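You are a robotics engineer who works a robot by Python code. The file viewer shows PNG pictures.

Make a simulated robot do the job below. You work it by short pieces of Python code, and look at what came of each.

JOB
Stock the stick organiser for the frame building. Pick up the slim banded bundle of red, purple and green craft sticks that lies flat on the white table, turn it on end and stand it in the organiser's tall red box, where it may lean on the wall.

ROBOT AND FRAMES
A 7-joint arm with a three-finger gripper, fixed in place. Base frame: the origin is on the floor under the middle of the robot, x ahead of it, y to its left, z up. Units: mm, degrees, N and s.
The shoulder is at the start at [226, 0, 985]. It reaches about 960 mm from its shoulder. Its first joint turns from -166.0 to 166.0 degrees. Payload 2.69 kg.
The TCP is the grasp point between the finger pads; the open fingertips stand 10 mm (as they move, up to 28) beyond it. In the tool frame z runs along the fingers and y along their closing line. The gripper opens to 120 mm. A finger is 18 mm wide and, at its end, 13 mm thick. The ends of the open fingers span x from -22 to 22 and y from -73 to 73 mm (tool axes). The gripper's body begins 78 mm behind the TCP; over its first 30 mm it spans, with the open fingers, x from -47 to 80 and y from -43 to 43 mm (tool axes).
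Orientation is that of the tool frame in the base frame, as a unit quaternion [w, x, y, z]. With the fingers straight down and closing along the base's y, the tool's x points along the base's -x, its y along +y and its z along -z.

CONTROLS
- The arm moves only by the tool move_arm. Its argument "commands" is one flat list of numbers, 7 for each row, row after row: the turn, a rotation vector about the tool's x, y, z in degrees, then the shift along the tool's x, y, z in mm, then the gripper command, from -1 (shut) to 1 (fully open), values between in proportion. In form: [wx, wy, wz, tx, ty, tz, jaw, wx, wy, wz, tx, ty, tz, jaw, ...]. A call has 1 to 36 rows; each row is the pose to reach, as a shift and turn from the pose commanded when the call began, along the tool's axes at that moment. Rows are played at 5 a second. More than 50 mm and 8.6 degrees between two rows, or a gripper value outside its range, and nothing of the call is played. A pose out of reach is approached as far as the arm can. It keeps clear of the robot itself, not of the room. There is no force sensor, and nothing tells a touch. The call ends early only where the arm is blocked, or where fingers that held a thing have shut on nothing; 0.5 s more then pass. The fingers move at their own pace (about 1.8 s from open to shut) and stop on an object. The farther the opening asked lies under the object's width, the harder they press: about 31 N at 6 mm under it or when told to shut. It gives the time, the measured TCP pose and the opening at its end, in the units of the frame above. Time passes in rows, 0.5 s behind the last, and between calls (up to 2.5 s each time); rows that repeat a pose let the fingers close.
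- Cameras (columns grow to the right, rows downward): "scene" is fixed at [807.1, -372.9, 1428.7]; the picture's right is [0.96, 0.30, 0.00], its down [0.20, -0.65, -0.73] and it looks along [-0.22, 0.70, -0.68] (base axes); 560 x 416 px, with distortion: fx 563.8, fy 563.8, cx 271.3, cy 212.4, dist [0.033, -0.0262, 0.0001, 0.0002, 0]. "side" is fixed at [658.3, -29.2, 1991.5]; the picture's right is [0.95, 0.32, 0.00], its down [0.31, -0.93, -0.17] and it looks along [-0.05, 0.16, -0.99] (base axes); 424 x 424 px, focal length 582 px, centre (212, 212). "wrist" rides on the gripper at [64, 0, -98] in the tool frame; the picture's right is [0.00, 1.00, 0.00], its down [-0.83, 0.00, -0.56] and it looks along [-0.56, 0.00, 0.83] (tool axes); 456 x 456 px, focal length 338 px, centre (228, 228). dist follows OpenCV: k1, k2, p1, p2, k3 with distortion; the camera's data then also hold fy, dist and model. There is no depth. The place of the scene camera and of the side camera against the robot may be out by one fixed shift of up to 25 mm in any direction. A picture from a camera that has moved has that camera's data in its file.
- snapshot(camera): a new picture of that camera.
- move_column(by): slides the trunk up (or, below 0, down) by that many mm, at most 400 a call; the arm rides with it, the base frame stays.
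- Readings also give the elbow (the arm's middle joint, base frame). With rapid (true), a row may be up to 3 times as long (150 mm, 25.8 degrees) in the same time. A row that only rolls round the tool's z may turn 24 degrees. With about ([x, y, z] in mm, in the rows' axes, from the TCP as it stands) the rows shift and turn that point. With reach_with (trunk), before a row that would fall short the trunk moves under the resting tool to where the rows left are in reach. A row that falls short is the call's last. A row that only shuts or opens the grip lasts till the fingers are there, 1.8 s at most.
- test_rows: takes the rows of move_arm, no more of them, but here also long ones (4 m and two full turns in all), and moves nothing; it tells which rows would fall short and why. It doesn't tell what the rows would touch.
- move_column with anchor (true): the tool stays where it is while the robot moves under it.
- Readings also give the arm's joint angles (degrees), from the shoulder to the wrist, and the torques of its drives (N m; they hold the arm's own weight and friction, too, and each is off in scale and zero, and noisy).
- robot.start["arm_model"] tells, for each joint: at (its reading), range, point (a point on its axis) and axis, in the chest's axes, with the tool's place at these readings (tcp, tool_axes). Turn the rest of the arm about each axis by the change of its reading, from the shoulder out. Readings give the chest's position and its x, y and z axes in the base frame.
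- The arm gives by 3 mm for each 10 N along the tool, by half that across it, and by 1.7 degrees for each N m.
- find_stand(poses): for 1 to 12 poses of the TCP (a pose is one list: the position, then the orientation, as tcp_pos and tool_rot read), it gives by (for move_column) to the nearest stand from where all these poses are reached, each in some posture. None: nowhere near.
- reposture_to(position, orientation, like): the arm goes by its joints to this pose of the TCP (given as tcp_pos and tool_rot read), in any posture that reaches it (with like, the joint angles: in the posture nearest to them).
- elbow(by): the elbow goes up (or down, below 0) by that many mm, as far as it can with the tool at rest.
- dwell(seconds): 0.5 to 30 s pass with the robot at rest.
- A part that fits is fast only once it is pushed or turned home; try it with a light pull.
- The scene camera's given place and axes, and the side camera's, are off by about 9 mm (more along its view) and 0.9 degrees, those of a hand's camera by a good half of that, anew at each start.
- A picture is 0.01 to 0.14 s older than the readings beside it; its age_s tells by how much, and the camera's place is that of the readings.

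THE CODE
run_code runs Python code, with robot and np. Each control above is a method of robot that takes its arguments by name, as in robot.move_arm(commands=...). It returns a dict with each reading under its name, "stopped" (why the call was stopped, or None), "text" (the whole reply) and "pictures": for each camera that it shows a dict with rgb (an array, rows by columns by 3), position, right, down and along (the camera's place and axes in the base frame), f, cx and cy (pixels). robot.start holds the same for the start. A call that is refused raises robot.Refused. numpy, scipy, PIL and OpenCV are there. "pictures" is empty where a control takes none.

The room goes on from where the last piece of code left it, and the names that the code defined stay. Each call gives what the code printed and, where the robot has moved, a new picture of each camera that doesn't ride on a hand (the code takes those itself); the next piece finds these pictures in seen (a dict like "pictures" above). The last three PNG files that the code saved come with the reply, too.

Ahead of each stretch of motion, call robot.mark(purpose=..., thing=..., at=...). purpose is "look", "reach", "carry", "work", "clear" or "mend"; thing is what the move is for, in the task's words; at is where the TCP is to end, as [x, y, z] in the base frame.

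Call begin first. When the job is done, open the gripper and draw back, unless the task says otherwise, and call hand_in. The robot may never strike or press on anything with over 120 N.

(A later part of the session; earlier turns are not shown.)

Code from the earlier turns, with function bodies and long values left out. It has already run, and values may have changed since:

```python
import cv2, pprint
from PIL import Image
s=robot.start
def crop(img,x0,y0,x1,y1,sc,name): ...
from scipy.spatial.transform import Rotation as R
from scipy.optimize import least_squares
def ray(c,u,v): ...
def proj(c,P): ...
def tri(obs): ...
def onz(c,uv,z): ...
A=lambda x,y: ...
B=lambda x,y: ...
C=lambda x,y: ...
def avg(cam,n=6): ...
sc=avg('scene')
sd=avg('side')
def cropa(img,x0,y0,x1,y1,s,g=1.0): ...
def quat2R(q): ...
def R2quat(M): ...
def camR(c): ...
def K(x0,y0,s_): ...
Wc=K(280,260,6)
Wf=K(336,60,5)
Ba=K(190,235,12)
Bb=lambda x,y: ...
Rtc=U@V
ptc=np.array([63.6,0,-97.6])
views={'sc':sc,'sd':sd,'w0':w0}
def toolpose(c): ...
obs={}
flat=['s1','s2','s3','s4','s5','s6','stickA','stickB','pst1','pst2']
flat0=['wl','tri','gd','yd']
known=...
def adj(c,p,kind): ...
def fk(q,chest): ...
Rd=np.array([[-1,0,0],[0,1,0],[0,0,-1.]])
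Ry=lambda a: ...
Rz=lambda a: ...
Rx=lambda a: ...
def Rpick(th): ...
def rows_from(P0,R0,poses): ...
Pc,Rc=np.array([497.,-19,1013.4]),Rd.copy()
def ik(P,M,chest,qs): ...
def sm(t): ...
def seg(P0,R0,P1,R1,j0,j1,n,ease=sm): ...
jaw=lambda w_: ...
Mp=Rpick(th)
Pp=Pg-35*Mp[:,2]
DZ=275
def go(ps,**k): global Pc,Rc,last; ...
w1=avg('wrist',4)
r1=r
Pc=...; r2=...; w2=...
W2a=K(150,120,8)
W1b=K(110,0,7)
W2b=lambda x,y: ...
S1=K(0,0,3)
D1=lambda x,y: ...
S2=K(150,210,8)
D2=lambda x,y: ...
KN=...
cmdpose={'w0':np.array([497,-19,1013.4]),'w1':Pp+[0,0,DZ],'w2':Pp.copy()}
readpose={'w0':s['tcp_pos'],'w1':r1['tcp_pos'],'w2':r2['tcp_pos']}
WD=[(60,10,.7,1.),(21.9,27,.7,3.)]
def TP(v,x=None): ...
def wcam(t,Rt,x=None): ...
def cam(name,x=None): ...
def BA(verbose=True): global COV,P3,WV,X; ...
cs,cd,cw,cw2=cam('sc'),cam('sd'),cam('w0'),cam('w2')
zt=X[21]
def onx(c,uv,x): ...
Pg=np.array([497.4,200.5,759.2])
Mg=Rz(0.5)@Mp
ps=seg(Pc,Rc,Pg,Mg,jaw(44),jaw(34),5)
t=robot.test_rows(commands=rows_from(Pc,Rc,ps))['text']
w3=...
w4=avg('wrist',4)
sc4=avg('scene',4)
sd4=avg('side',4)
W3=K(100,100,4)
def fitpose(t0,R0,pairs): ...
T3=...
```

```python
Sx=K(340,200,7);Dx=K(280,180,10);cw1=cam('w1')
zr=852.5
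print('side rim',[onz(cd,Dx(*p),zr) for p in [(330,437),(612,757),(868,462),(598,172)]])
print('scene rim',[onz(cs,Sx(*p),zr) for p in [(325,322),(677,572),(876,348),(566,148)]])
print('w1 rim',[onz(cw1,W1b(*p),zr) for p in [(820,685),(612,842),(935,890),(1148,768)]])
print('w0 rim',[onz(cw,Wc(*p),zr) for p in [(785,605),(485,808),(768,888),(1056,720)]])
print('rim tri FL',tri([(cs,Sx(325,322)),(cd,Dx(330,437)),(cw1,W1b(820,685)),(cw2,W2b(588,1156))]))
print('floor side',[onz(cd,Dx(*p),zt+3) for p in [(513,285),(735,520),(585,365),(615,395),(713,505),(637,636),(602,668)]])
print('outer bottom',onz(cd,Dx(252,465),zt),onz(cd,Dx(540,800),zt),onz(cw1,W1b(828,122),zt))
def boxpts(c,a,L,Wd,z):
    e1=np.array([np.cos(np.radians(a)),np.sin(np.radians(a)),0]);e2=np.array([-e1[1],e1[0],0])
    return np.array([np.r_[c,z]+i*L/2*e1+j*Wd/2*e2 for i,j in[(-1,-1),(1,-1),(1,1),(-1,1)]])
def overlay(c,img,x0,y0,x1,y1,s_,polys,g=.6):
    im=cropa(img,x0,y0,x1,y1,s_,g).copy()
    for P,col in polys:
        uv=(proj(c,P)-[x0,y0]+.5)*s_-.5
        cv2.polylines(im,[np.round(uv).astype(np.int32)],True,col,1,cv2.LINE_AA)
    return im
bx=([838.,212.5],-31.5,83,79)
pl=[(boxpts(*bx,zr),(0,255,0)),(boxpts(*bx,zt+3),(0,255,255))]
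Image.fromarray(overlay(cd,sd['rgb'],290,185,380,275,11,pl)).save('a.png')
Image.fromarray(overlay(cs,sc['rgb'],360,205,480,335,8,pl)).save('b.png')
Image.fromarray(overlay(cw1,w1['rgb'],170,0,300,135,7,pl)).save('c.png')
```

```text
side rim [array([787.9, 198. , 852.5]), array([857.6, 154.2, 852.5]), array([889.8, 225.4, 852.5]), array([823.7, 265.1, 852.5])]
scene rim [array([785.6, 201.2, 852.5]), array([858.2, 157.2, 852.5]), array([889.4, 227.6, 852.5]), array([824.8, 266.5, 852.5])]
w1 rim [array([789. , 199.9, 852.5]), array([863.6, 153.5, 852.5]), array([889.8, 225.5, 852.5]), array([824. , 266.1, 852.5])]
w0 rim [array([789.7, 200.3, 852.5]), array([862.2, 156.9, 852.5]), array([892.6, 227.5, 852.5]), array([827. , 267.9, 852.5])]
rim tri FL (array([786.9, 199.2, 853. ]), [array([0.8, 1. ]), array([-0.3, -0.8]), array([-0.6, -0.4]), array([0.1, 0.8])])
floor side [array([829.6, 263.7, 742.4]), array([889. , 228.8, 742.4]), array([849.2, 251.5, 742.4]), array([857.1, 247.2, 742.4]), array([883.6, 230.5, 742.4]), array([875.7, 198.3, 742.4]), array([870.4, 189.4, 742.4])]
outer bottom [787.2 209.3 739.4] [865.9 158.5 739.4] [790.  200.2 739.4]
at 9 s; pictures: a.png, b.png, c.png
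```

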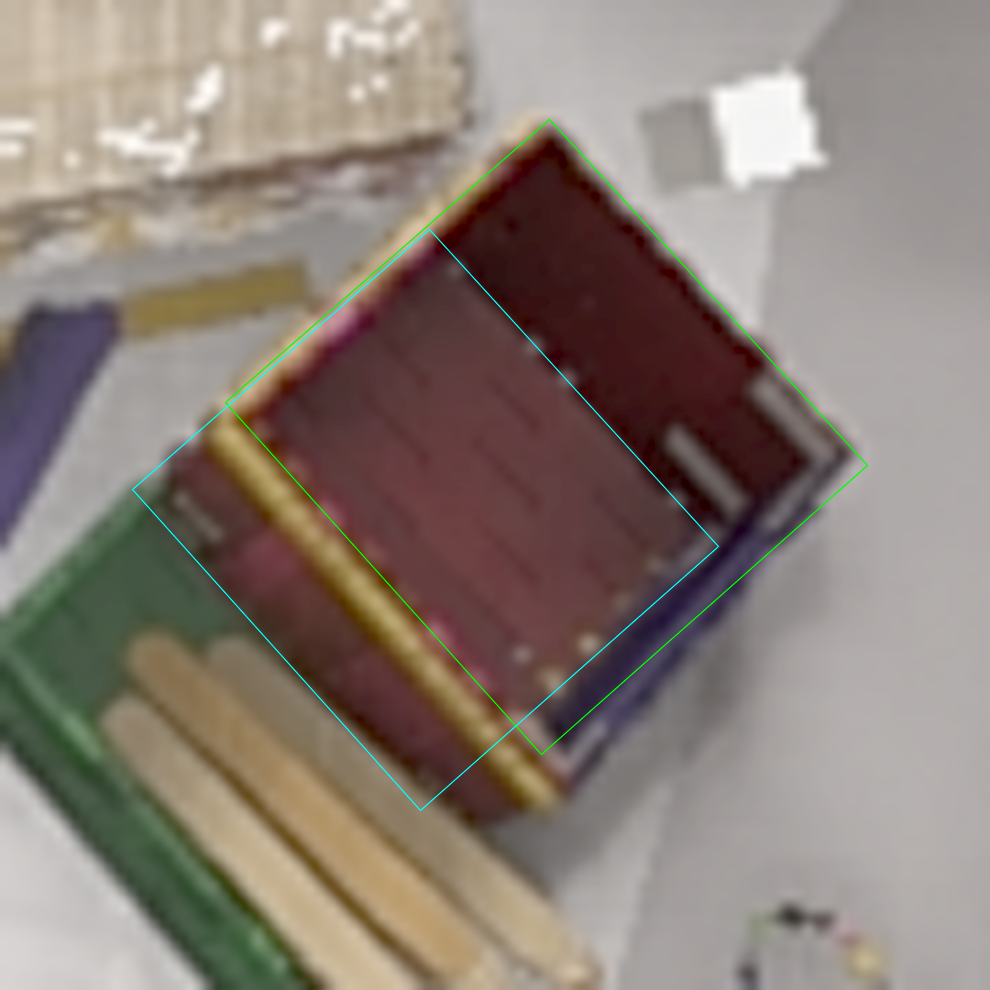

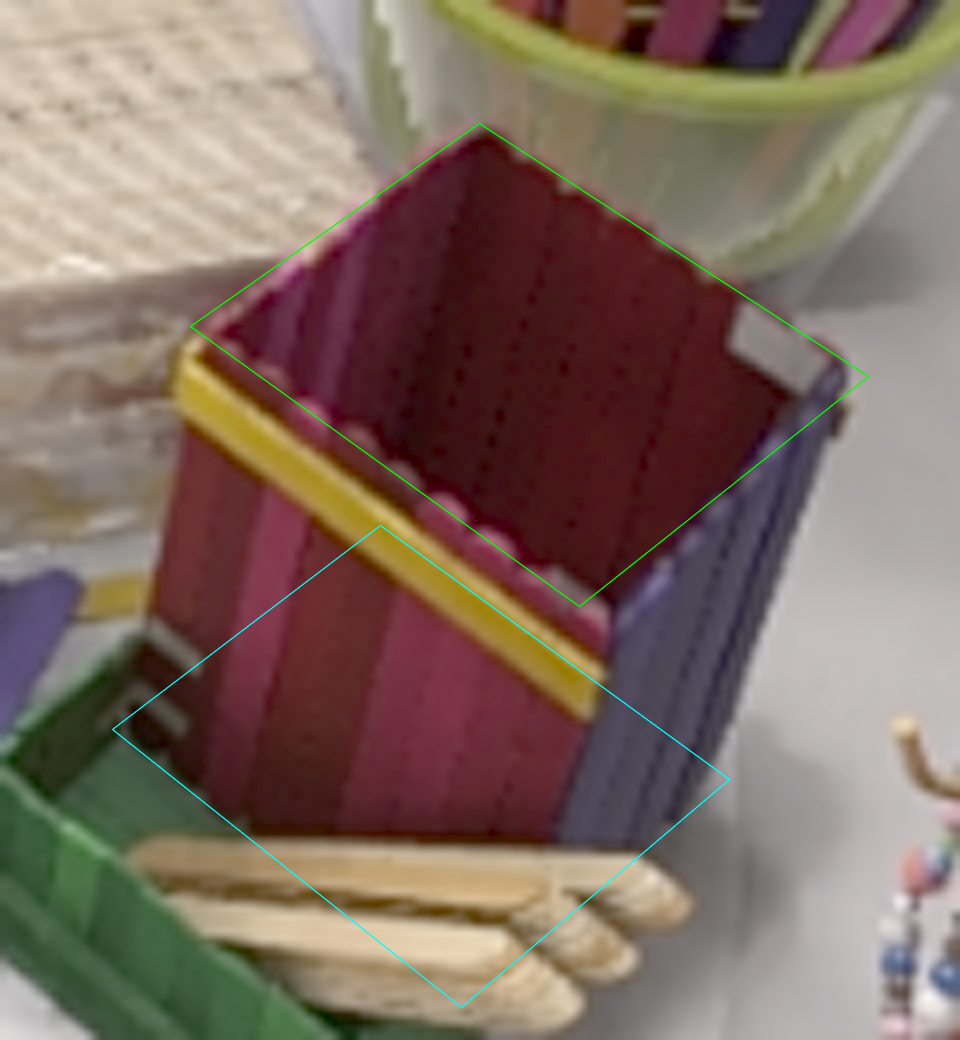

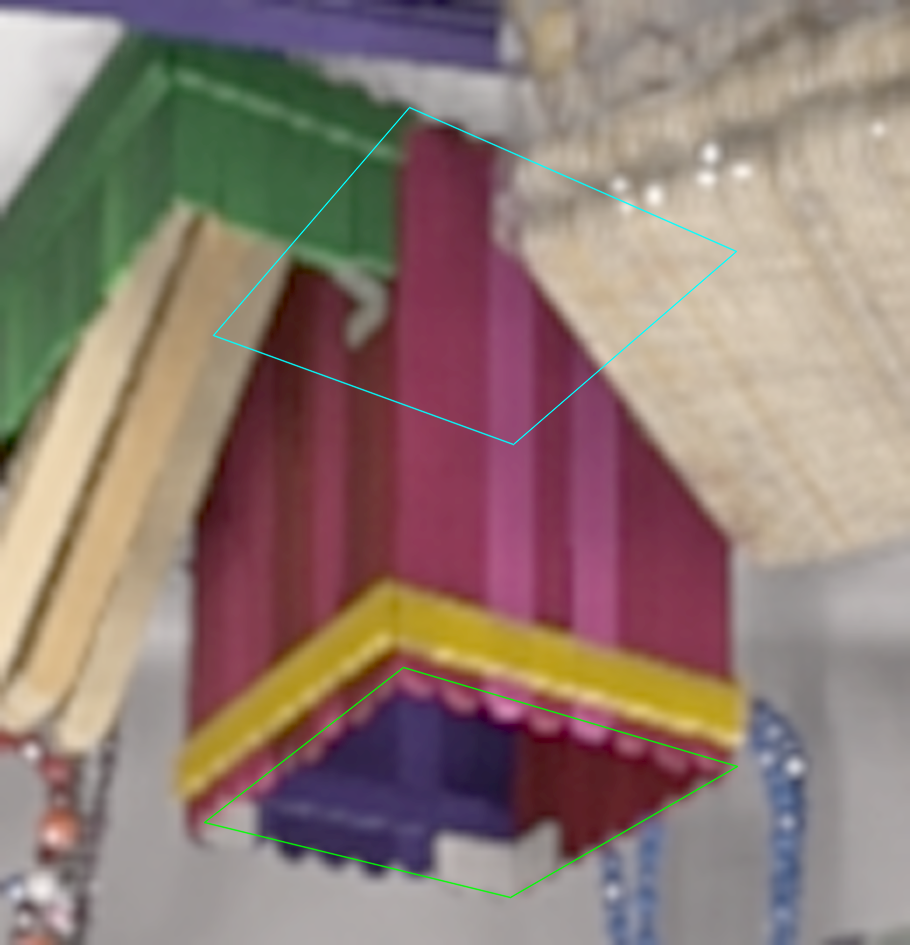

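```python
n_=np.array([.524,.852,0]);n_/=np.linalg.norm(n_);e1=np.array([n_[1],-n_[0],0])
btop=np.array([9.3,-.1,11.5]);bbot=np.array([-61.6,.9,100.9])
Mpl=Rz(-121.6)@Ry(38.4-5)@Rd
print(Mpl@btop,Mpl@bbot,(Mpl@bbot)@n_,(Mpl@btop)@n_,(Mpl@np.array([22,0,28]))@n_)
Ppl=617*n_+601.5*e1+[0,0,862]
print(Ppl)
robot.mark(purpose='carry',thing='banded bundle of craft sticks',at=[float(v) for v in Ppl])
r5=robot.move_column(by=230);print(r5['text']);Pc=Pc+[0,0,230]
w5=avg('wrist',4)
Image.fromarray(cropa(w5['rgb'],100,100,356,356,4,.7)).save('b.png')
def lampdist(P):
    best=1e9
    for z in np.arange(1185,1500,10):
        k=(z-1200)/100; c=np.array([789.1-17.4*k,357.3-48.4*k]); rr=121.3-15.4*k
        best=min(best,np.hypot(max(0,np.linalg.norm(P[:2]-c)-rr),max(0,z-P[2])))
    return best
Pab=Ppl+[0,0,135]
def carry(bow,n=24):
    ease=lambda t:(0.5*t+0.5*sm(t))
    ps=seg(Pc,Rc,Pab,Mpl,-1,-1,n,ease)
    return [(P+np.array([0,-bow,0])*np.sin(np.pi*ease((k+1)/n)),M,j) for k,(P,M,j) in enumerate(ps)]
for bow in (0,40):
    ps=carry(bow);print(bow,robot.test_rows(commands=rows_from(Pc,Rc,ps+[(Ppl,Mpl,-1)]))['text'])
    q=np.array(r5['joint angles']);ch=np.array(r5['chest position'])
    for P,M,j in ps[1::2]:
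        q,e=ik(P,M,ch,q);js=fk(q,ch)[2]
        print(P,'bot',P+M@bbot,'wr',js[5],'el',js[3],round(min(lampdist(js[3]*(1-a)+a*js[5]) for a in np.linspace(0,1,6))),q,round(e,1))
```

```text
[ 7.3 12.1 -4.5] [   2.9    3.  -118.1] 4.116760319946747 14.094626622996405 33.78011342411676
[835.6 210.4 862. ]
t: 12.8
tcp_pos: [495.7, 199.0, 988.7]
tool_rot: [0.438, -0.002, 0.899, 0.002]
width: 20.4
joint angles: [-109.3, 72.1, 31.7, 143.6, -99.9, -93.4, -28.5]
joint torques: [0.01, 13.93, -5.39, -4.66, 0.61, 1.35, 0.08]
elbow: [125.6, 339.5, 856.9]
trunk travel left (down, up): [-517.0, 97.0]
chest position: [125.7, 0.7, 938.5]
chest axes: [[1.0, 0.0, -0.0001], [0.0, 1.0, -0.0001], [0.0001, 0.0001, 1.0]]
0 every row is in reach
[514.8 201.  989.6] bot [631.3 194.2 970.6] wr [ 335.9  203.2 1142.6] el [145.3 346.8 870.8] 362 [-106.3   74.6   34.1  140.8  -98.7  -94.   -22.8] 0.0
[538.1 201.7 990.1] bot [651.8 184.1 963. ] wr [ 369.1  207.1 1153.9] el [169.6 354.8 890.7] 328 [-102.4   77.9   36.8  136.7  -97.7  -95.1  -14.8] 0.0
[566.1 202.5 990.8] bot [674.3 173.7 952.8] wr [ 410.   208.8 1166.9] el [199.6 360.7 914.9] 287 [-97.7  82.   39.9 131.5 -96.6 -96.5  -5. ] 0.0
[597.6 203.4 991.5] bot [697.  164.9 940.4] wr [ 457.   206.7 1180.3] el [233.7 362.3 942. ] 242 [-92.6  86.5  43.5 125.4 -95.4 -98.4   6.3] 0.0
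[631.5 204.4 992.3] bot [718.8 159.3 926.6] wr [ 507.6  200.  1192.4] el [270.2 358.2 970.2] 198 [ -87.    91.2   47.4  118.5  -93.9 -100.4   18.7] 0.0
[666.5 205.5 993.1] bot [739.3 158.  912.9] wr [ 559.2  188.5 1201.9] el [306.9 348.2 997.6] 158 [ -81.3   96.    51.7  111.3  -91.9 -102.3   32. ] 0.0
[701.5 206.5 993.9] bot [758.5 161.6 900.6] wr [ 608.8  173.3 1207.7] el [ 342.   332.7 1022.7] 128 [ -75.5  100.4   56.4  104.   -89.4 -103.8   45.7] 0.0
[735.4 207.5 994.7] bot [776.9 169.5 890.7] wr [ 654.2  155.9 1209.5] el [ 373.9  313.4 1043.8] 111 [ -69.8  104.3   61.4   96.9  -86.5 -104.7   59.3] 0.0
[766.9 208.4 995.4] bot [794.6 180.4 884. ] wr [ 693.5  138.3 1207.8] el [ 401.5  292.5 1060. ] 108 [ -64.4  107.5   66.3   90.5  -83.4 -104.8   72.2] 0.0
[794.9 209.3 996.1] bot [811.4 192.6 880.2] wr [ 725.7  122.4 1203.6] el [ 424.2  272.3 1071.3] 114 [ -59.5  109.8   70.9   84.9  -80.3 -104.3   83.7] 0.0
[818.2 209.9 996.6] bot [826.4 204.2 878.8] wr [ 750.4  109.4 1198.3] el [ 441.7  254.9 1078.3] 121 [ -55.5  111.4   74.8   80.4  -77.6 -103.4   93.3] 0.0
[835.6 210.4 997. ] bot [838.5 213.5 878.9] wr [ 767.6  100.  1193.5] el [ 454.   241.7 1082.1] 125 [ -52.5  112.3   77.7   77.1  -75.5 -102.4  100.5] 0.0
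40 every row is in reach
[514.8 194.6 989.6] bot [631.3 187.8 970.6] wr [ 335.9  196.7 1142.6] el [146.6 347.7 873.9] 364 [-106.    75.    33.9  141.5  -98.9  -93.8  -24.1] 0.0
[538.1 186.9 990.1] bot [651.8 169.3 963. ] wr [ 369.1  192.4 1153.9] el [173.5 356.3 897.5] 333 [-101.7   79.    36.6  138.3  -98.1  -94.7  -17.6] 0.0
[566.1 178.7 990.8] bot [674.3 149.9 952.8] wr [ 410.   185.  1166.9] el [207.1 361.7 925.1] 296 [-96.5  83.6  39.8 133.9 -97.2 -95.9  -9.4] 0.0
[597.6 171.4 991.5] bot [697.  132.8 940.4] wr [ 457.   174.7 1180.3] el [245.  361.5 954.5] 256 [-90.8  88.5  43.5 128.3 -96.2 -97.7   0.6] 0.0
[631.5 166.5 992.3] bot [718.8 121.4 926.6] wr [ 507.6  162.1 1192.4] el [284.1 354.8 983.3] 216 [-84.8  93.3  47.6 121.7 -95.  -99.7  12.4] 0.0
[666.5 165.5 993.1] bot [739.3 118.  912.9] wr [ 559.2  148.5 1201.9] el [ 321.6  342.1 1009.8] 181 [ -78.8   98.    52.2  114.3  -93.2 -101.9   25.7] 0.0
[701.5 168.6 993.9] bot [758.5 123.7 900.6] wr [ 608.8  135.4 1207.7] el [ 355.2  325.  1032.9] 154 [ -73.1  102.1   57.   106.5  -90.9 -103.7   40.1] 0.0
[735.4 175.4 994.7] bot [776.9 137.4 890.7] wr [ 654.2  123.8 1209.5] el [ 384.   305.5 1051.9] 137 [ -67.7  105.7   62.    98.9  -87.9 -104.8   54.8] 0.0
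[766.9 184.6 995.4] bot [794.6 156.6 884. ] wr [ 693.5  114.5 1207.8] el [ 408.   285.8 1066.3] 129 [ -62.9  108.6   66.9   91.8  -84.7 -105.    69. ] 0.0
[794.9 194.5 996.1] bot [811.4 177.8 880.2] wr [ 725.7  107.6 1203.6] el [ 427.3  267.6 1076.1] 127 [ -58.7  110.7   71.5   85.7  -81.4 -104.3   81.8] 0.0
[818.2 203.5 996.6] bot [826.4 197.7 878.8] wr [ 750.4  102.9 1198.3] el [ 442.2  252.4 1082. ] 126 [ -55.2  112.1   75.4   80.7  -78.5 -103.1   92.4] 0.0
[835.6 210.4 997. ] bot [838.5 213.5 878.9] wr [ 767.6  100.  1193.5] el [ 452.7  241.2 1085. ] 125 [ -52.6  112.9   78.3   77.1  -76.3 -101.9  100.3] 0.0
at 13 s; pictures: scene, side, b.png
```

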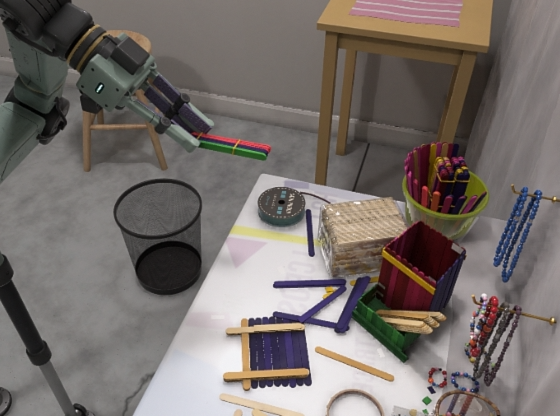

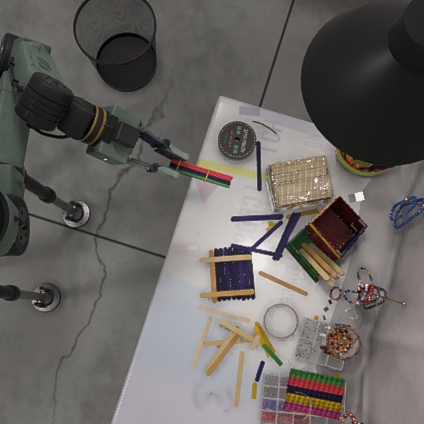

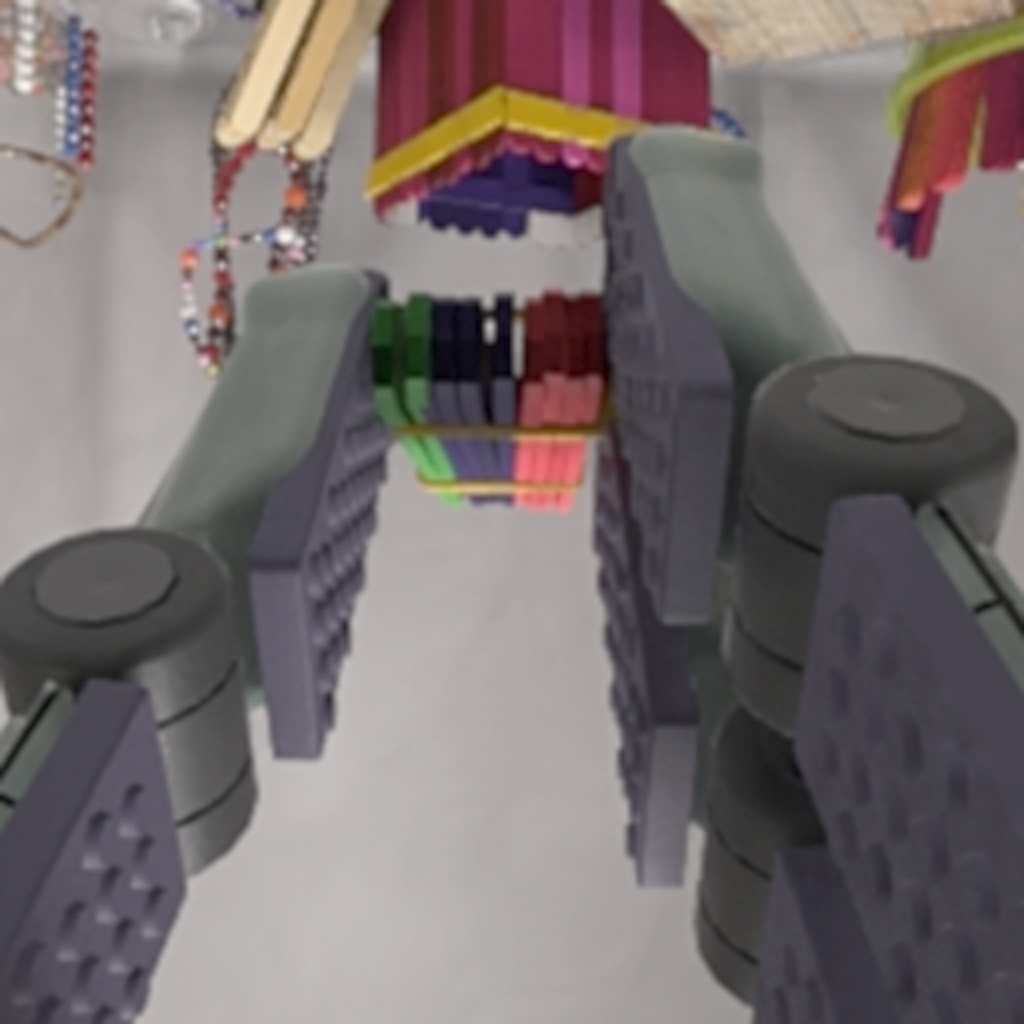

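```python
r6=go(carry(10,22))
w6=avg('wrist',6); sc6=avg('scene',4); sd6=avg('side',4)
T6=toolpose(w6);print(T6[0],np.degrees(R.from_matrix(Rc.T@T6[1]).as_rotvec()))
rim=np.array([[787.5,199.5,853],[859,155.5,853],[889.5,226,853],[824.5,266,853]]);flo=rim.copy();flo[:,2]=742.5
pl=[(rim,(0,255,0)),(flo,(0,255,255))]
Image.fromarray(overlay(wcam(*T6),w6['rgb'],100,100,356,356,4,pl,.55)).save('a.png')
bun=np.array([T6[0]+T6[1]@btop,T6[0]+T6[1]@bbot])
Image.fromarray(overlay(cs,sc6['rgb'],350,120,500,340,5,pl+[(bun,(255,255,0))])).save('b.png')
Image.fromarray(cropa(w6['rgb'],0,0,456,456,2,.7)).save('c.png')
```

```text
t: 17.7
tcp_pos: [834.5, 209.6, 997.0]
tool_rot: [-0.141, 0.836, 0.466, 0.254]
width: 20.4
joint angles: [-52.9, 112.6, 77.9, 77.8, -75.7, -102.1, 100.1]
joint torques: [-0.87, 20.08, -9.05, -3.14, 0.89, 0.15, 0.03]
elbow: [452.8, 241.4, 1083.6]
joints allow a turn about the tool's z of: [70.0, -270.0]
trunk travel left (down, up): [-517.0, 97.0]
chest position: [126.4, 0.2, 939.6]
chest axes: [[1.0, 0.0, 0.0], [0.0, 1.0, 0.0], [0.0, 0.0, 1.0]]
cmd [835.6 210.4 997. ] rot err [-0.1  0.4  0.1]
[837.4 208.3 998.3] [-0.1  0.4 -0.2]
at 18 s; pictures: scene, side, a.png, b.png, c.png
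```

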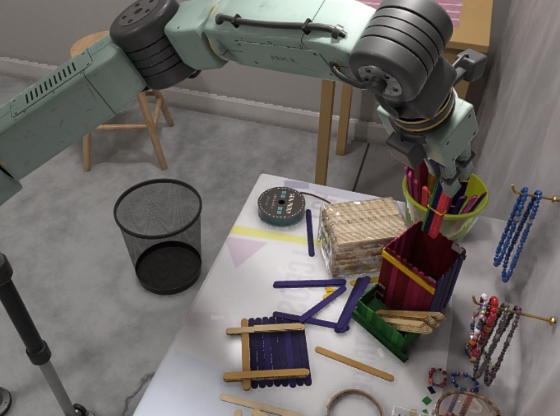

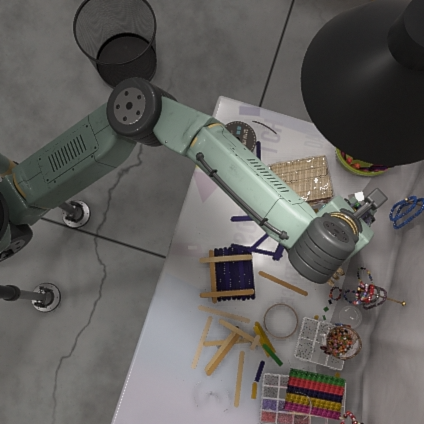

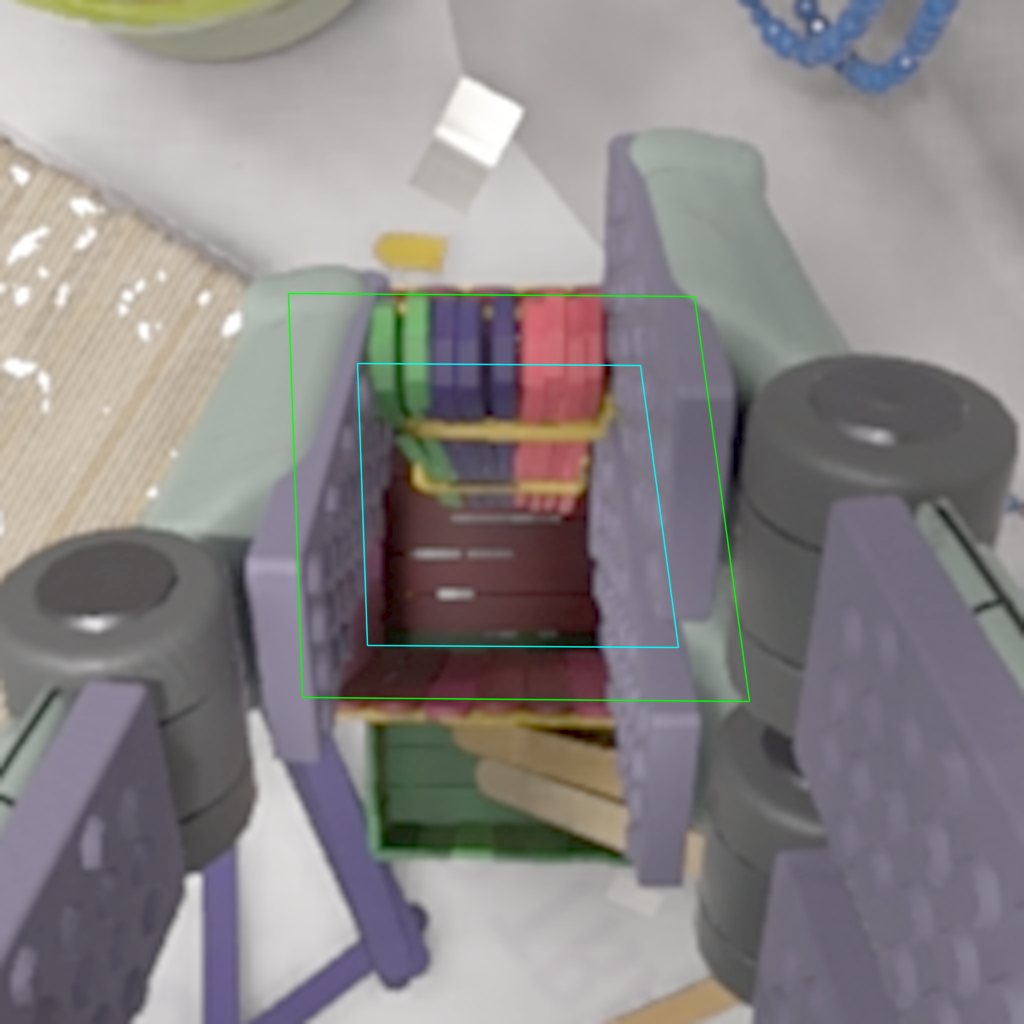

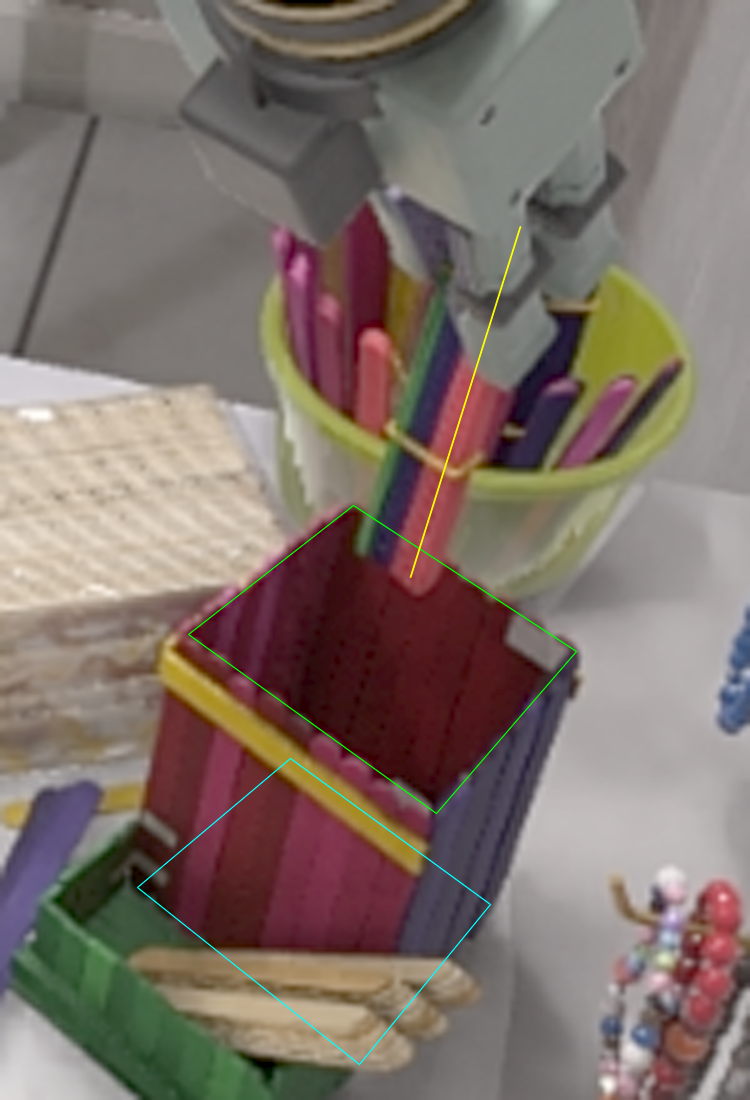

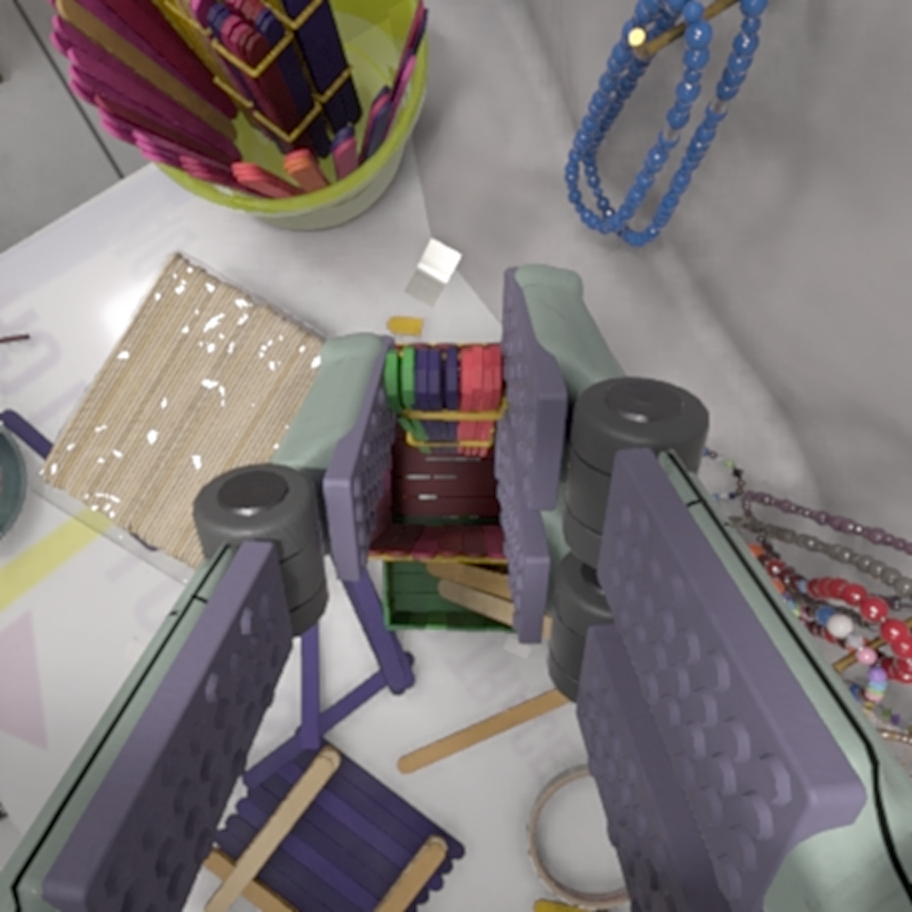

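```python
views['w6']=w6;cmdpose['w6']=Pc.copy();readpose['w6']=r6['tcp_pos']
obs['stickA']['w6']=C(403,766);obs['frame4']['w6']=C(330,753);obs['frame3']['w6']=C(437,845)
obs['sq1']={'sd':Dx(830,115),'w6':W3(467,76)};obs['sq2']={'sd':Dx(848,200),'w6':W3(523,110)}
obs['sq3']={'sd':Dx(682,150),'w6':W3(412,182)};obs['sq4']={'sd':Dx(698,226),'w6':W3(466,213)}
flat0+=['sq3','sq4']
BA()
cs,cd=cam('sc'),cam('sd');zt=X[21]
T6=TP('w6');c6=cam('w6');print(T6[0],np.degrees(R.from_matrix(Rc.T@T6[1]).as_rotvec()))
T3=fitpose(*toolpose(w3),[(P3['band1g'],W3(388,432)),(P3['band1r'],W3(607,433)),(P3['band2g'],W3(421,491)),(P3['band2r'],W3(577,491)),(P3['yFL'],W3(496,904)),(P3['yFR'],W3(358,858)),(P3['yBL'],W3(722,888))])
S6=K(350,120,5)
for k,uv,uw in (('band2g',(389,428),(419,487)),('band2r',(455,473),(579,488))):
    pt=T3[1].T@(P3[k]-T3[0]);Pw=T6[0]+T6[1]@pt
    print(k,pt,Pw,proj(cs,Pw)-S6(*uv),proj(c6,Pw)-W3(*uw),tri([(cs,S6(*uv)),(c6,W3(*uw))]))
bc=lambda P:np.array([P@e1,P@n_,P[2]])
print('tcp box coords',bc(T6[0]),'cmd',bc(Pc))
print('front yellow',bc(onz(c6,W3(470,719),847)),bc(P3['yFL']),bc(P3['yFR']),'front rim',bc(onz(c6,W3(470,708),853)),'back yellow',bc(onz(c6,W3(480,288),847)))
print('rim',[bc(onz(cd,Dx(*p),853)) for p in [(330,437),(612,757),(868,462),(598,172)]])
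print('floor gaps',[bc(onz(c6,W3(*p),742)) for p in [(500,519),(440,554),(455,594),(500,634)]])
print('bottom',bc(T6[0]+T6[1]@bbot),'top',bc(T6[0]+T6[1]@btop))
for p in ([22,29,28],[-22,29,28],[9,-29,28],[-22,29,-5]): print(p,bc(T6[0]+T6[1]@np.array(p))-[0,0,135])
```

```text
cost 51.05815992072321 167
[-0.62  0.85  3.72  0.35 -0.31 -0.39]
[-0.33 -0.83  0.06 -0.19  0.16  0.91]
[ 2.89 -1.17  7.53  0.43 -0.6  -0.37]
[ -5.51   3.73  -6.28 738.76   1.12  -0.18   0.58   0.42  -0.    -0.
  -0.     0.  ]
[0.38 0.6  0.86 0.17 0.15 0.09 4.41 4.73 4.92 1.52 0.31 0.79 0.17 0.81
 1.   1.   1.   1.  ]
[[ 0.07 -0.27  0.28 -0.02 -0.06 -0.02]
 [ 0.25  0.25 -0.09 -0.07 -0.01  0.02]
 [ 0.09 -0.11 -0.31  0.1   0.16  0.06]
 [-0.41  0.12  0.14  0.16 -0.04  0.08]]
[ 0.7 -0.2 -0.1  1.4 -0.3 -0.5 -0.3 -0.8 -0.3 -0.   0.6  0.3 -0.5 -0.3
  0.3  0.3 -0.2 -0.2 -0.3  0.1  0.7 -0.2  0.2  0.1  0.1  1.1 -0.1 -1.7
 -0.1 -0.4 -0.  -0.3  0.2  1.  -0.3  0.7 -0.6  0.2  0.2 -0.1  0.4 -0.6
 -0.2  0.5 -0.3 -0.   0.1 -0.3  0.5 -0.2 -0.5  0.8 -0.1  0.3]
stickA [724.5  83.3 740.1] [1.  0.9 1.6] [('sc', 0.4, -0.1), ('sd', 0.1, 0.3), ('w0', -0.2, -0.1), ('w6', -0.6, 0.1)]
stickB [832.   69.7 739.4] [1.2 1.1 1.7] [('sc', 0.1, -0.7), ('sd', -0.0, 0.0), ('w0', -1.4, 0.8), ('w1', -0.1, -0.6)]
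frame3 [721.2  39.8 745.7] [1.  0.9 1.7] [('sc', -0.5, 0.3), ('sd', -0.2, 0.2), ('w0', 1.5, 0.7), ('w6', 0.3, -0.2)]
frame4 [696.5 110.1 744.4] [1.  0.9 1.7] [('sc', -0.2, 0.6), ('sd', 0.3, -0.2), ('w0', 1.1, 0.3), ('w6', 0.1, 0.3)]
boxBL [825.9 267.  850.4] [1.3 1.7 2.2] [('sc', -0.5, 0.0), ('sd', 0.8, 0.1)]
boxBR [891.7 224.7 853.2] [1.4 1.2 1.6] [('sc', 0.1, 0.1), ('sd', -0.2, -0.3), ('w0', -0.3, -0.2), ('w1', 0.2, 0.6)]
yFL [783.7 197.7 847.3] [1.1 0.9 1.3] [('sc', 0.2, 0.1), ('sd', 0.3, -0.6), ('w0', 0.0, -0.6), ('w1', -0.6, -0.2), ('w2', -0.1, 0.7)]
yFR [860.1 149.6 845.2] [1.3 1.  1.5] [('sc', -0.2, -0.2), ('sd', 0.2, -0.2), ('w0', -0.8, -0.3), ('w1', -0.2, 0.7), ('w2', 0.3, -0.2)]
greenFR [843.3 100.4 741.3] [1.2 1.1 1.8] [('sc', -0.0, -0.0), ('sd', -0.2, 0.3), ('w0', -0.2, -0.4), ('w1', 0.7, 0.4)]
gd [879.   52.5 739.4] [1.3 1.1 1.7] [('sd', -0.1, -0.4), ('w0', 0.2, -0.4), ('sc', 0.0, 0.7), ('w1', 0.4, 0.0)]
band1g [515.8 189.8 749.5] [0.9 0.6 0.9] [('sc', 0.1, 0.0), ('sd', -0.0, 0.6), ('w0', 0.3, -0.2), ('w2', 0.0, 0.0)]
band2g [569.8 189.9 749.3] [0.9 0.7 1. ] [('sc', 0.0, 0.2), ('sd', -0.2, 0.7), ('w0', 0.1, -0.1), ('w2', 0.4, 0.2)]
band1r [516.5 210.9 749.5] [1.  0.7 0.9] [('sc', -0.1, -0.0), ('sd', 0.1, 0.1), ('w2', 0.0, -0.0)]
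band2r [570.3 210.8 749.1] [1.  0.7 1. ] [('sc', 0.1, -0.5), ('sd', 0.1, -0.2), ('w2', -0.4, -0.2)]
yBL [823.8 267.  846.3] [3.1 1.4 1.8] [('w1', -0.7, -1.3), ('w2', -0.6, -0.8), ('w0', 3.3, 1.3)]
[835.4 209.6 997.6] [ 0.1  0.4 -0.2]
fit [ 0.3  0.5 -0.9  0.1  0.3  0.2] [-0.8 -0.4 -0.4  0.7  1.7 -0.5  0.7 -0.3  0.2  2.5  0.5 -0.6 -1.8 -1.8
  0.2  0.4 -0.8  0.3  1.   0.8]
band2g [-38.1 -10.8  63.9] [828.3 218.5 923.3] [-0.   0.1] [1.5 0.7] (array([828.1, 219.2, 923. ]), [array([-0.2, -0.1]), array([ 0.4, -0.2])])
band2r [-38.3  10.1  64.5] [846.1 207.7 922.7] [-0.2 -0.3] [-0.1  0.6] (array([846.4, 207.9, 922. ]), [array([-0., -0.]), array([ 0.1, -0. ])])
tcp box coords [601.8 616.2 997.6] cmd [601.5 617.  997. ]
front yellow [594.5 578.  847. ] [564.  579.  847.3] [654.2 578.  845.2] front rim [594.7 580.9 853. ] back yellow [595.7 660.7 847. ]
rim [array([569.1, 581.2, 853. ]), array([651.5, 580.2, 853. ]), array([641.9, 657.8, 853. ]), array([564.7, 657.2, 853. ])]
floor gaps [array([598. , 616.5, 742. ]), array([581.9, 607. , 742. ]), array([586. , 596.2, 742. ]), array([598.3, 585.6, 742. ])]
bottom [602.8 621.1 879.5] top [601.7 630.3 993.2]
[22, 29, 28] [630.7 650.1 851.6]
[-22, 29, 28] [630.9 613.5 827.1]
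[9, -29, 28] [572.8 639.1 844.3]
[-22, 29, -5] [630.9 595.2 854.5]
at 18 s; pictures: none, as the robot has not moved
```

```python
Ppl=618.3*n_+602*e1+[0,0,859.3]
robot.mark(purpose='carry',thing='banded bundle of craft sticks',at=[float(v) for v in Ppl])
r7=go(seg(Pc,Rc,Ppl,Mpl,-1,-1,11,lambda t:sm(t**0.8)))
w7=avg('wrist',4); sc7=avg('scene',4); sd7=avg('side',4)
T7=toolpose(w7);print(bc(T7[0]),bc(np.array(r7['tcp_pos'])))
Image.fromarray(cropa(w7['rgb'],60,60,396,396,3,.55)).save('a.png')
Image.fromarray(np.hstack([cropa(sc6['rgb'],350,180,490,370,5,.6),cropa(sc7['rgb'],350,180,490,370,5,.6)])).save('b.png')
```

```text
t: 20.2
tcp_pos: [834.1, 208.2, 863.8]
tool_rot: [-0.141, 0.834, 0.468, 0.256]
width: 20.4
joint angles: [-56.0, 102.7, 85.4, 89.3, -68.7, -95.2, 90.1]
joint torques: [-1.21, 15.17, -6.88, -2.0, -0.23, 0.0, 0.03]
elbow: [451.2, 271.0, 1021.5]
joints allow a turn about the tool's z of: [80.0, -270.0]
trunk travel left (down, up): [-517.0, 97.0]
chest position: [125.9, -1.2, 940.8]
chest axes: [[1.0, 0.0, 0.0009], [0.0, 1.0, 0.0003], [-0.0009, -0.0003, 1.0]]
cmd [836.7 211.3 859.3] rot err [-0.1  0.6 -0.2]
[601.7 614.  865. ] [601.4 614.3 863.8]
at 20 s; pictures: scene, side, a.png, b.png
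```

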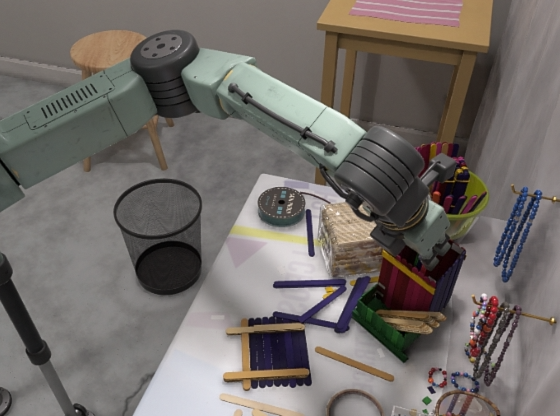

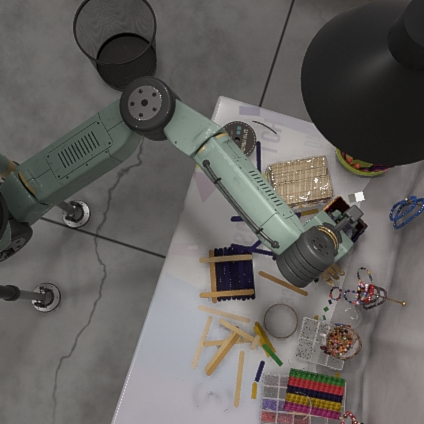

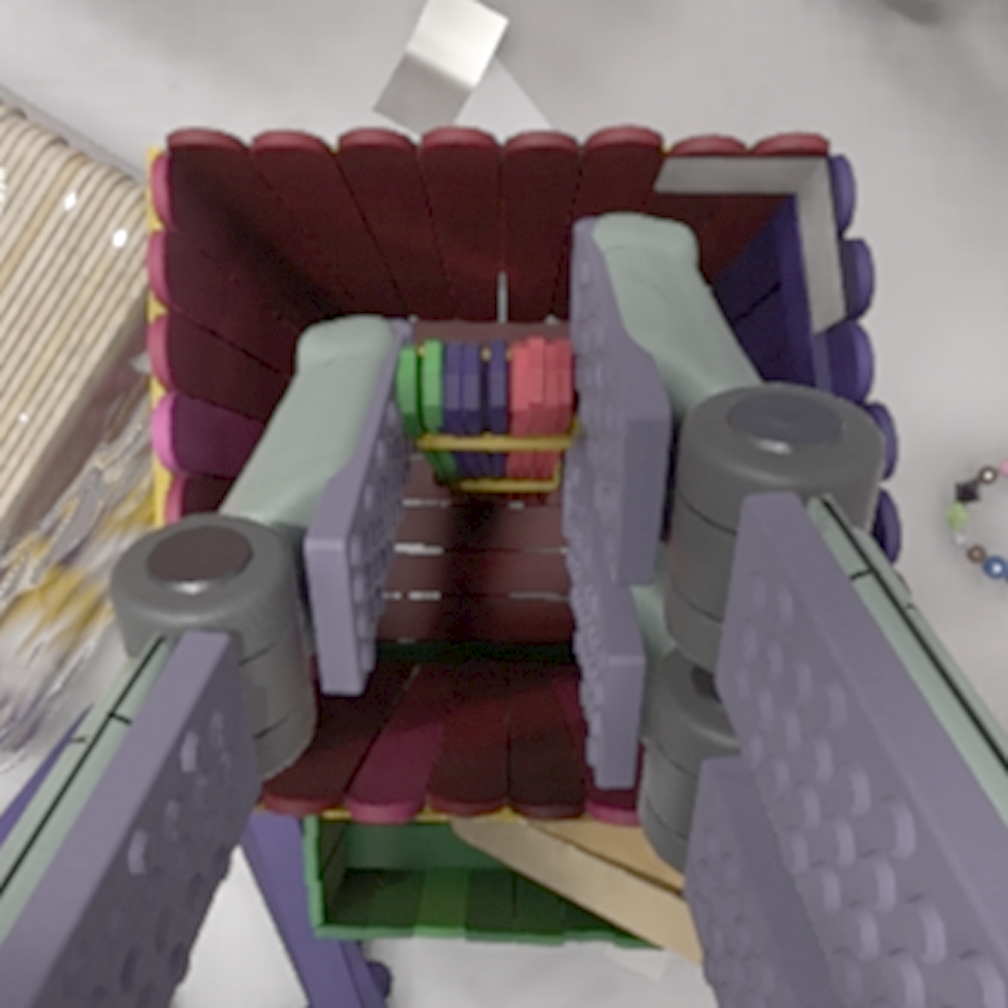

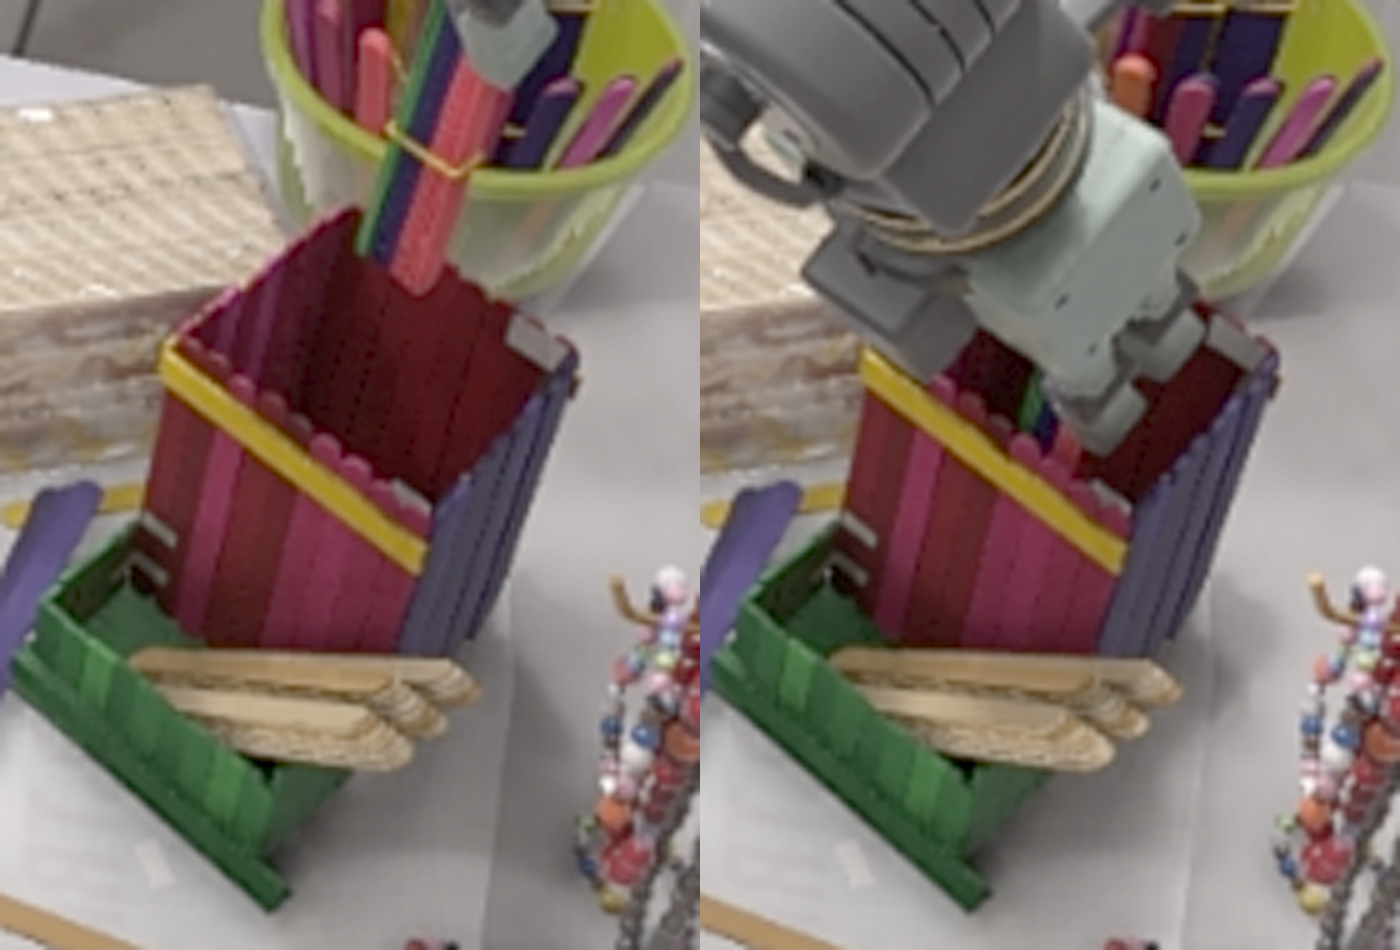

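```python
Prel=616.5*n_+602*e1+[0,0,863.5]
Pend=Prel+np.array([0,0,120.])-55*n_
robot.mark(purpose='clear',thing='banded bundle of craft sticks',at=[float(v) for v in Pend])
r8=go([(Prel,Mpl,-1),(Prel,Mpl,jaw(30))])
w8=avg('wrist',4); sc8=avg('scene',4)
print(bc(toolpose(w8)[0]),bc(np.array(r8['tcp_pos'])))
Image.fromarray(cropa(w8['rgb'],60,60,396,396,3,.55)).save('a.png')
Image.fromarray(cropa(sc8['rgb'],350,180,490,370,5,.6)).save('b.png')
```

```text
t: 20.9
tcp_pos: [834.0, 207.2, 863.6]
tool_rot: [-0.14, 0.835, 0.468, 0.252]
width: 29.4
joint angles: [-56.0, 102.6, 85.3, 89.4, -69.0, -95.5, 90.1]
joint torques: [0.21, 20.04, -10.01, -2.29, 0.84, -0.01, 0.12]
elbow: [451.2, 271.0, 1021.5]
joints allow a turn about the tool's z of: [80.0, -270.0]
trunk travel left (down, up): [-517.0, 97.0]
chest position: [125.7, 1.1, 939.3]
chest axes: [[1.0, 0.0, 0.0001], [0.0, 1.0, 0.0], [-0.0001, 0.0, 1.0]]
cmd [835.7 209.8 863.5] rot err [-0.   0.1 -0.2]
[602.7 615.1 862.7] [601.9 613.4 863.6]
at 22 s; pictures: scene, side, a.png, b.png
```

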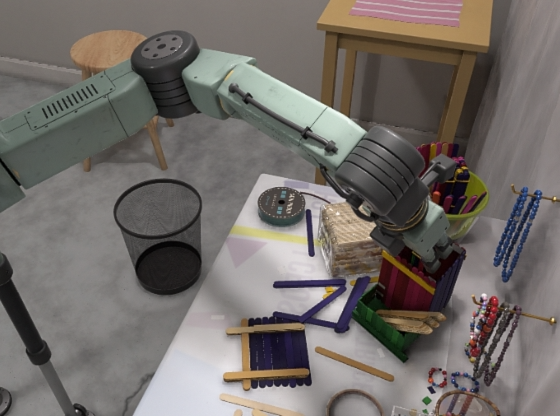

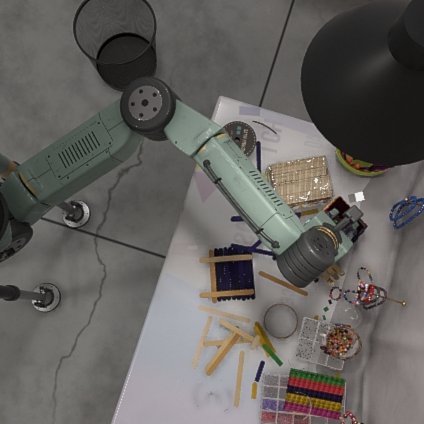

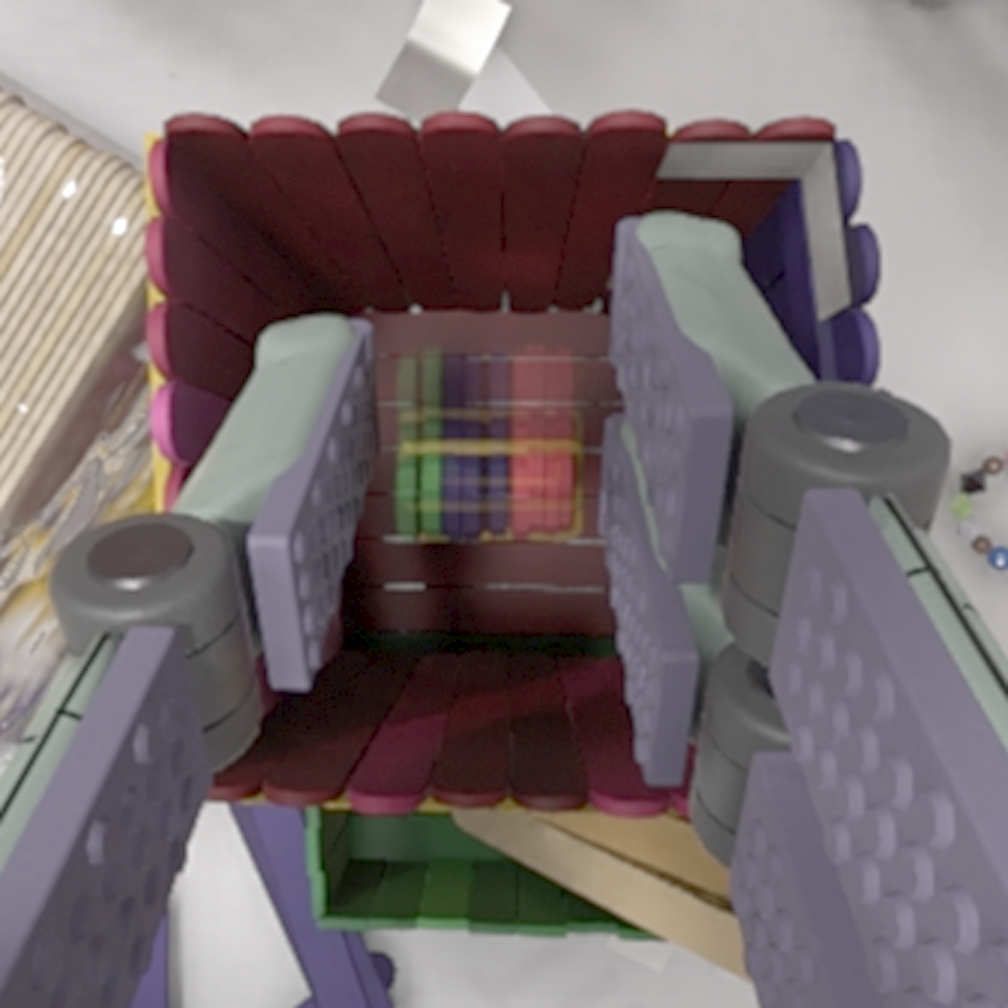

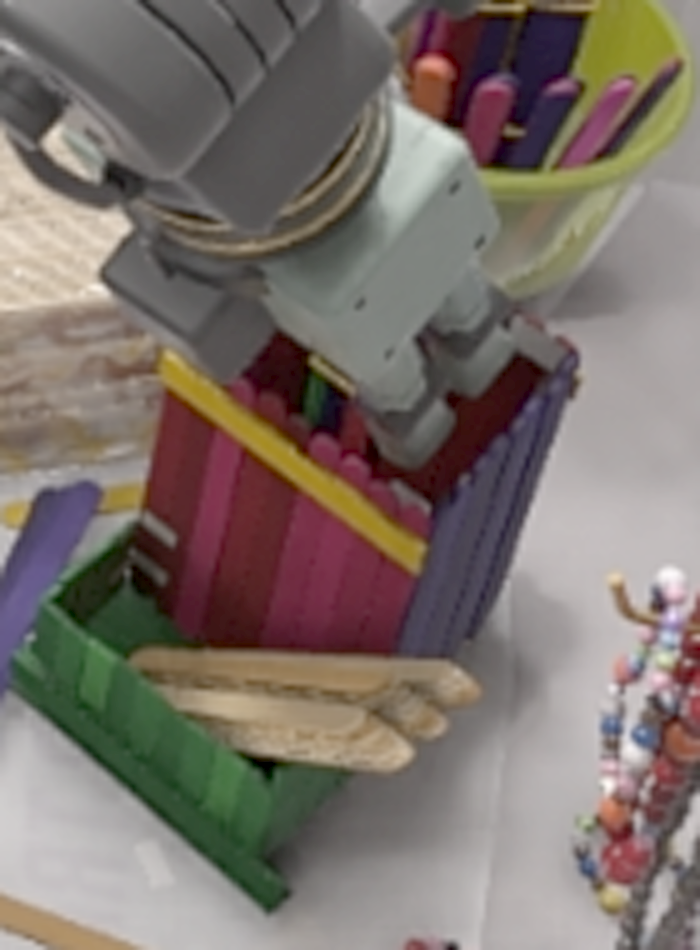

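```python
ims=[robot.snapshot(camera='wrist')['pictures']['wrist'] for i in range(6)]
t=[cropa(p['rgb'],150,90,300,340,3,.55) for p in ims]
Image.fromarray(np.vstack([np.hstack(t[:3]),np.hstack(t[3:])])).save('a.png')
```

```text
at 22 s; pictures: a.png
```

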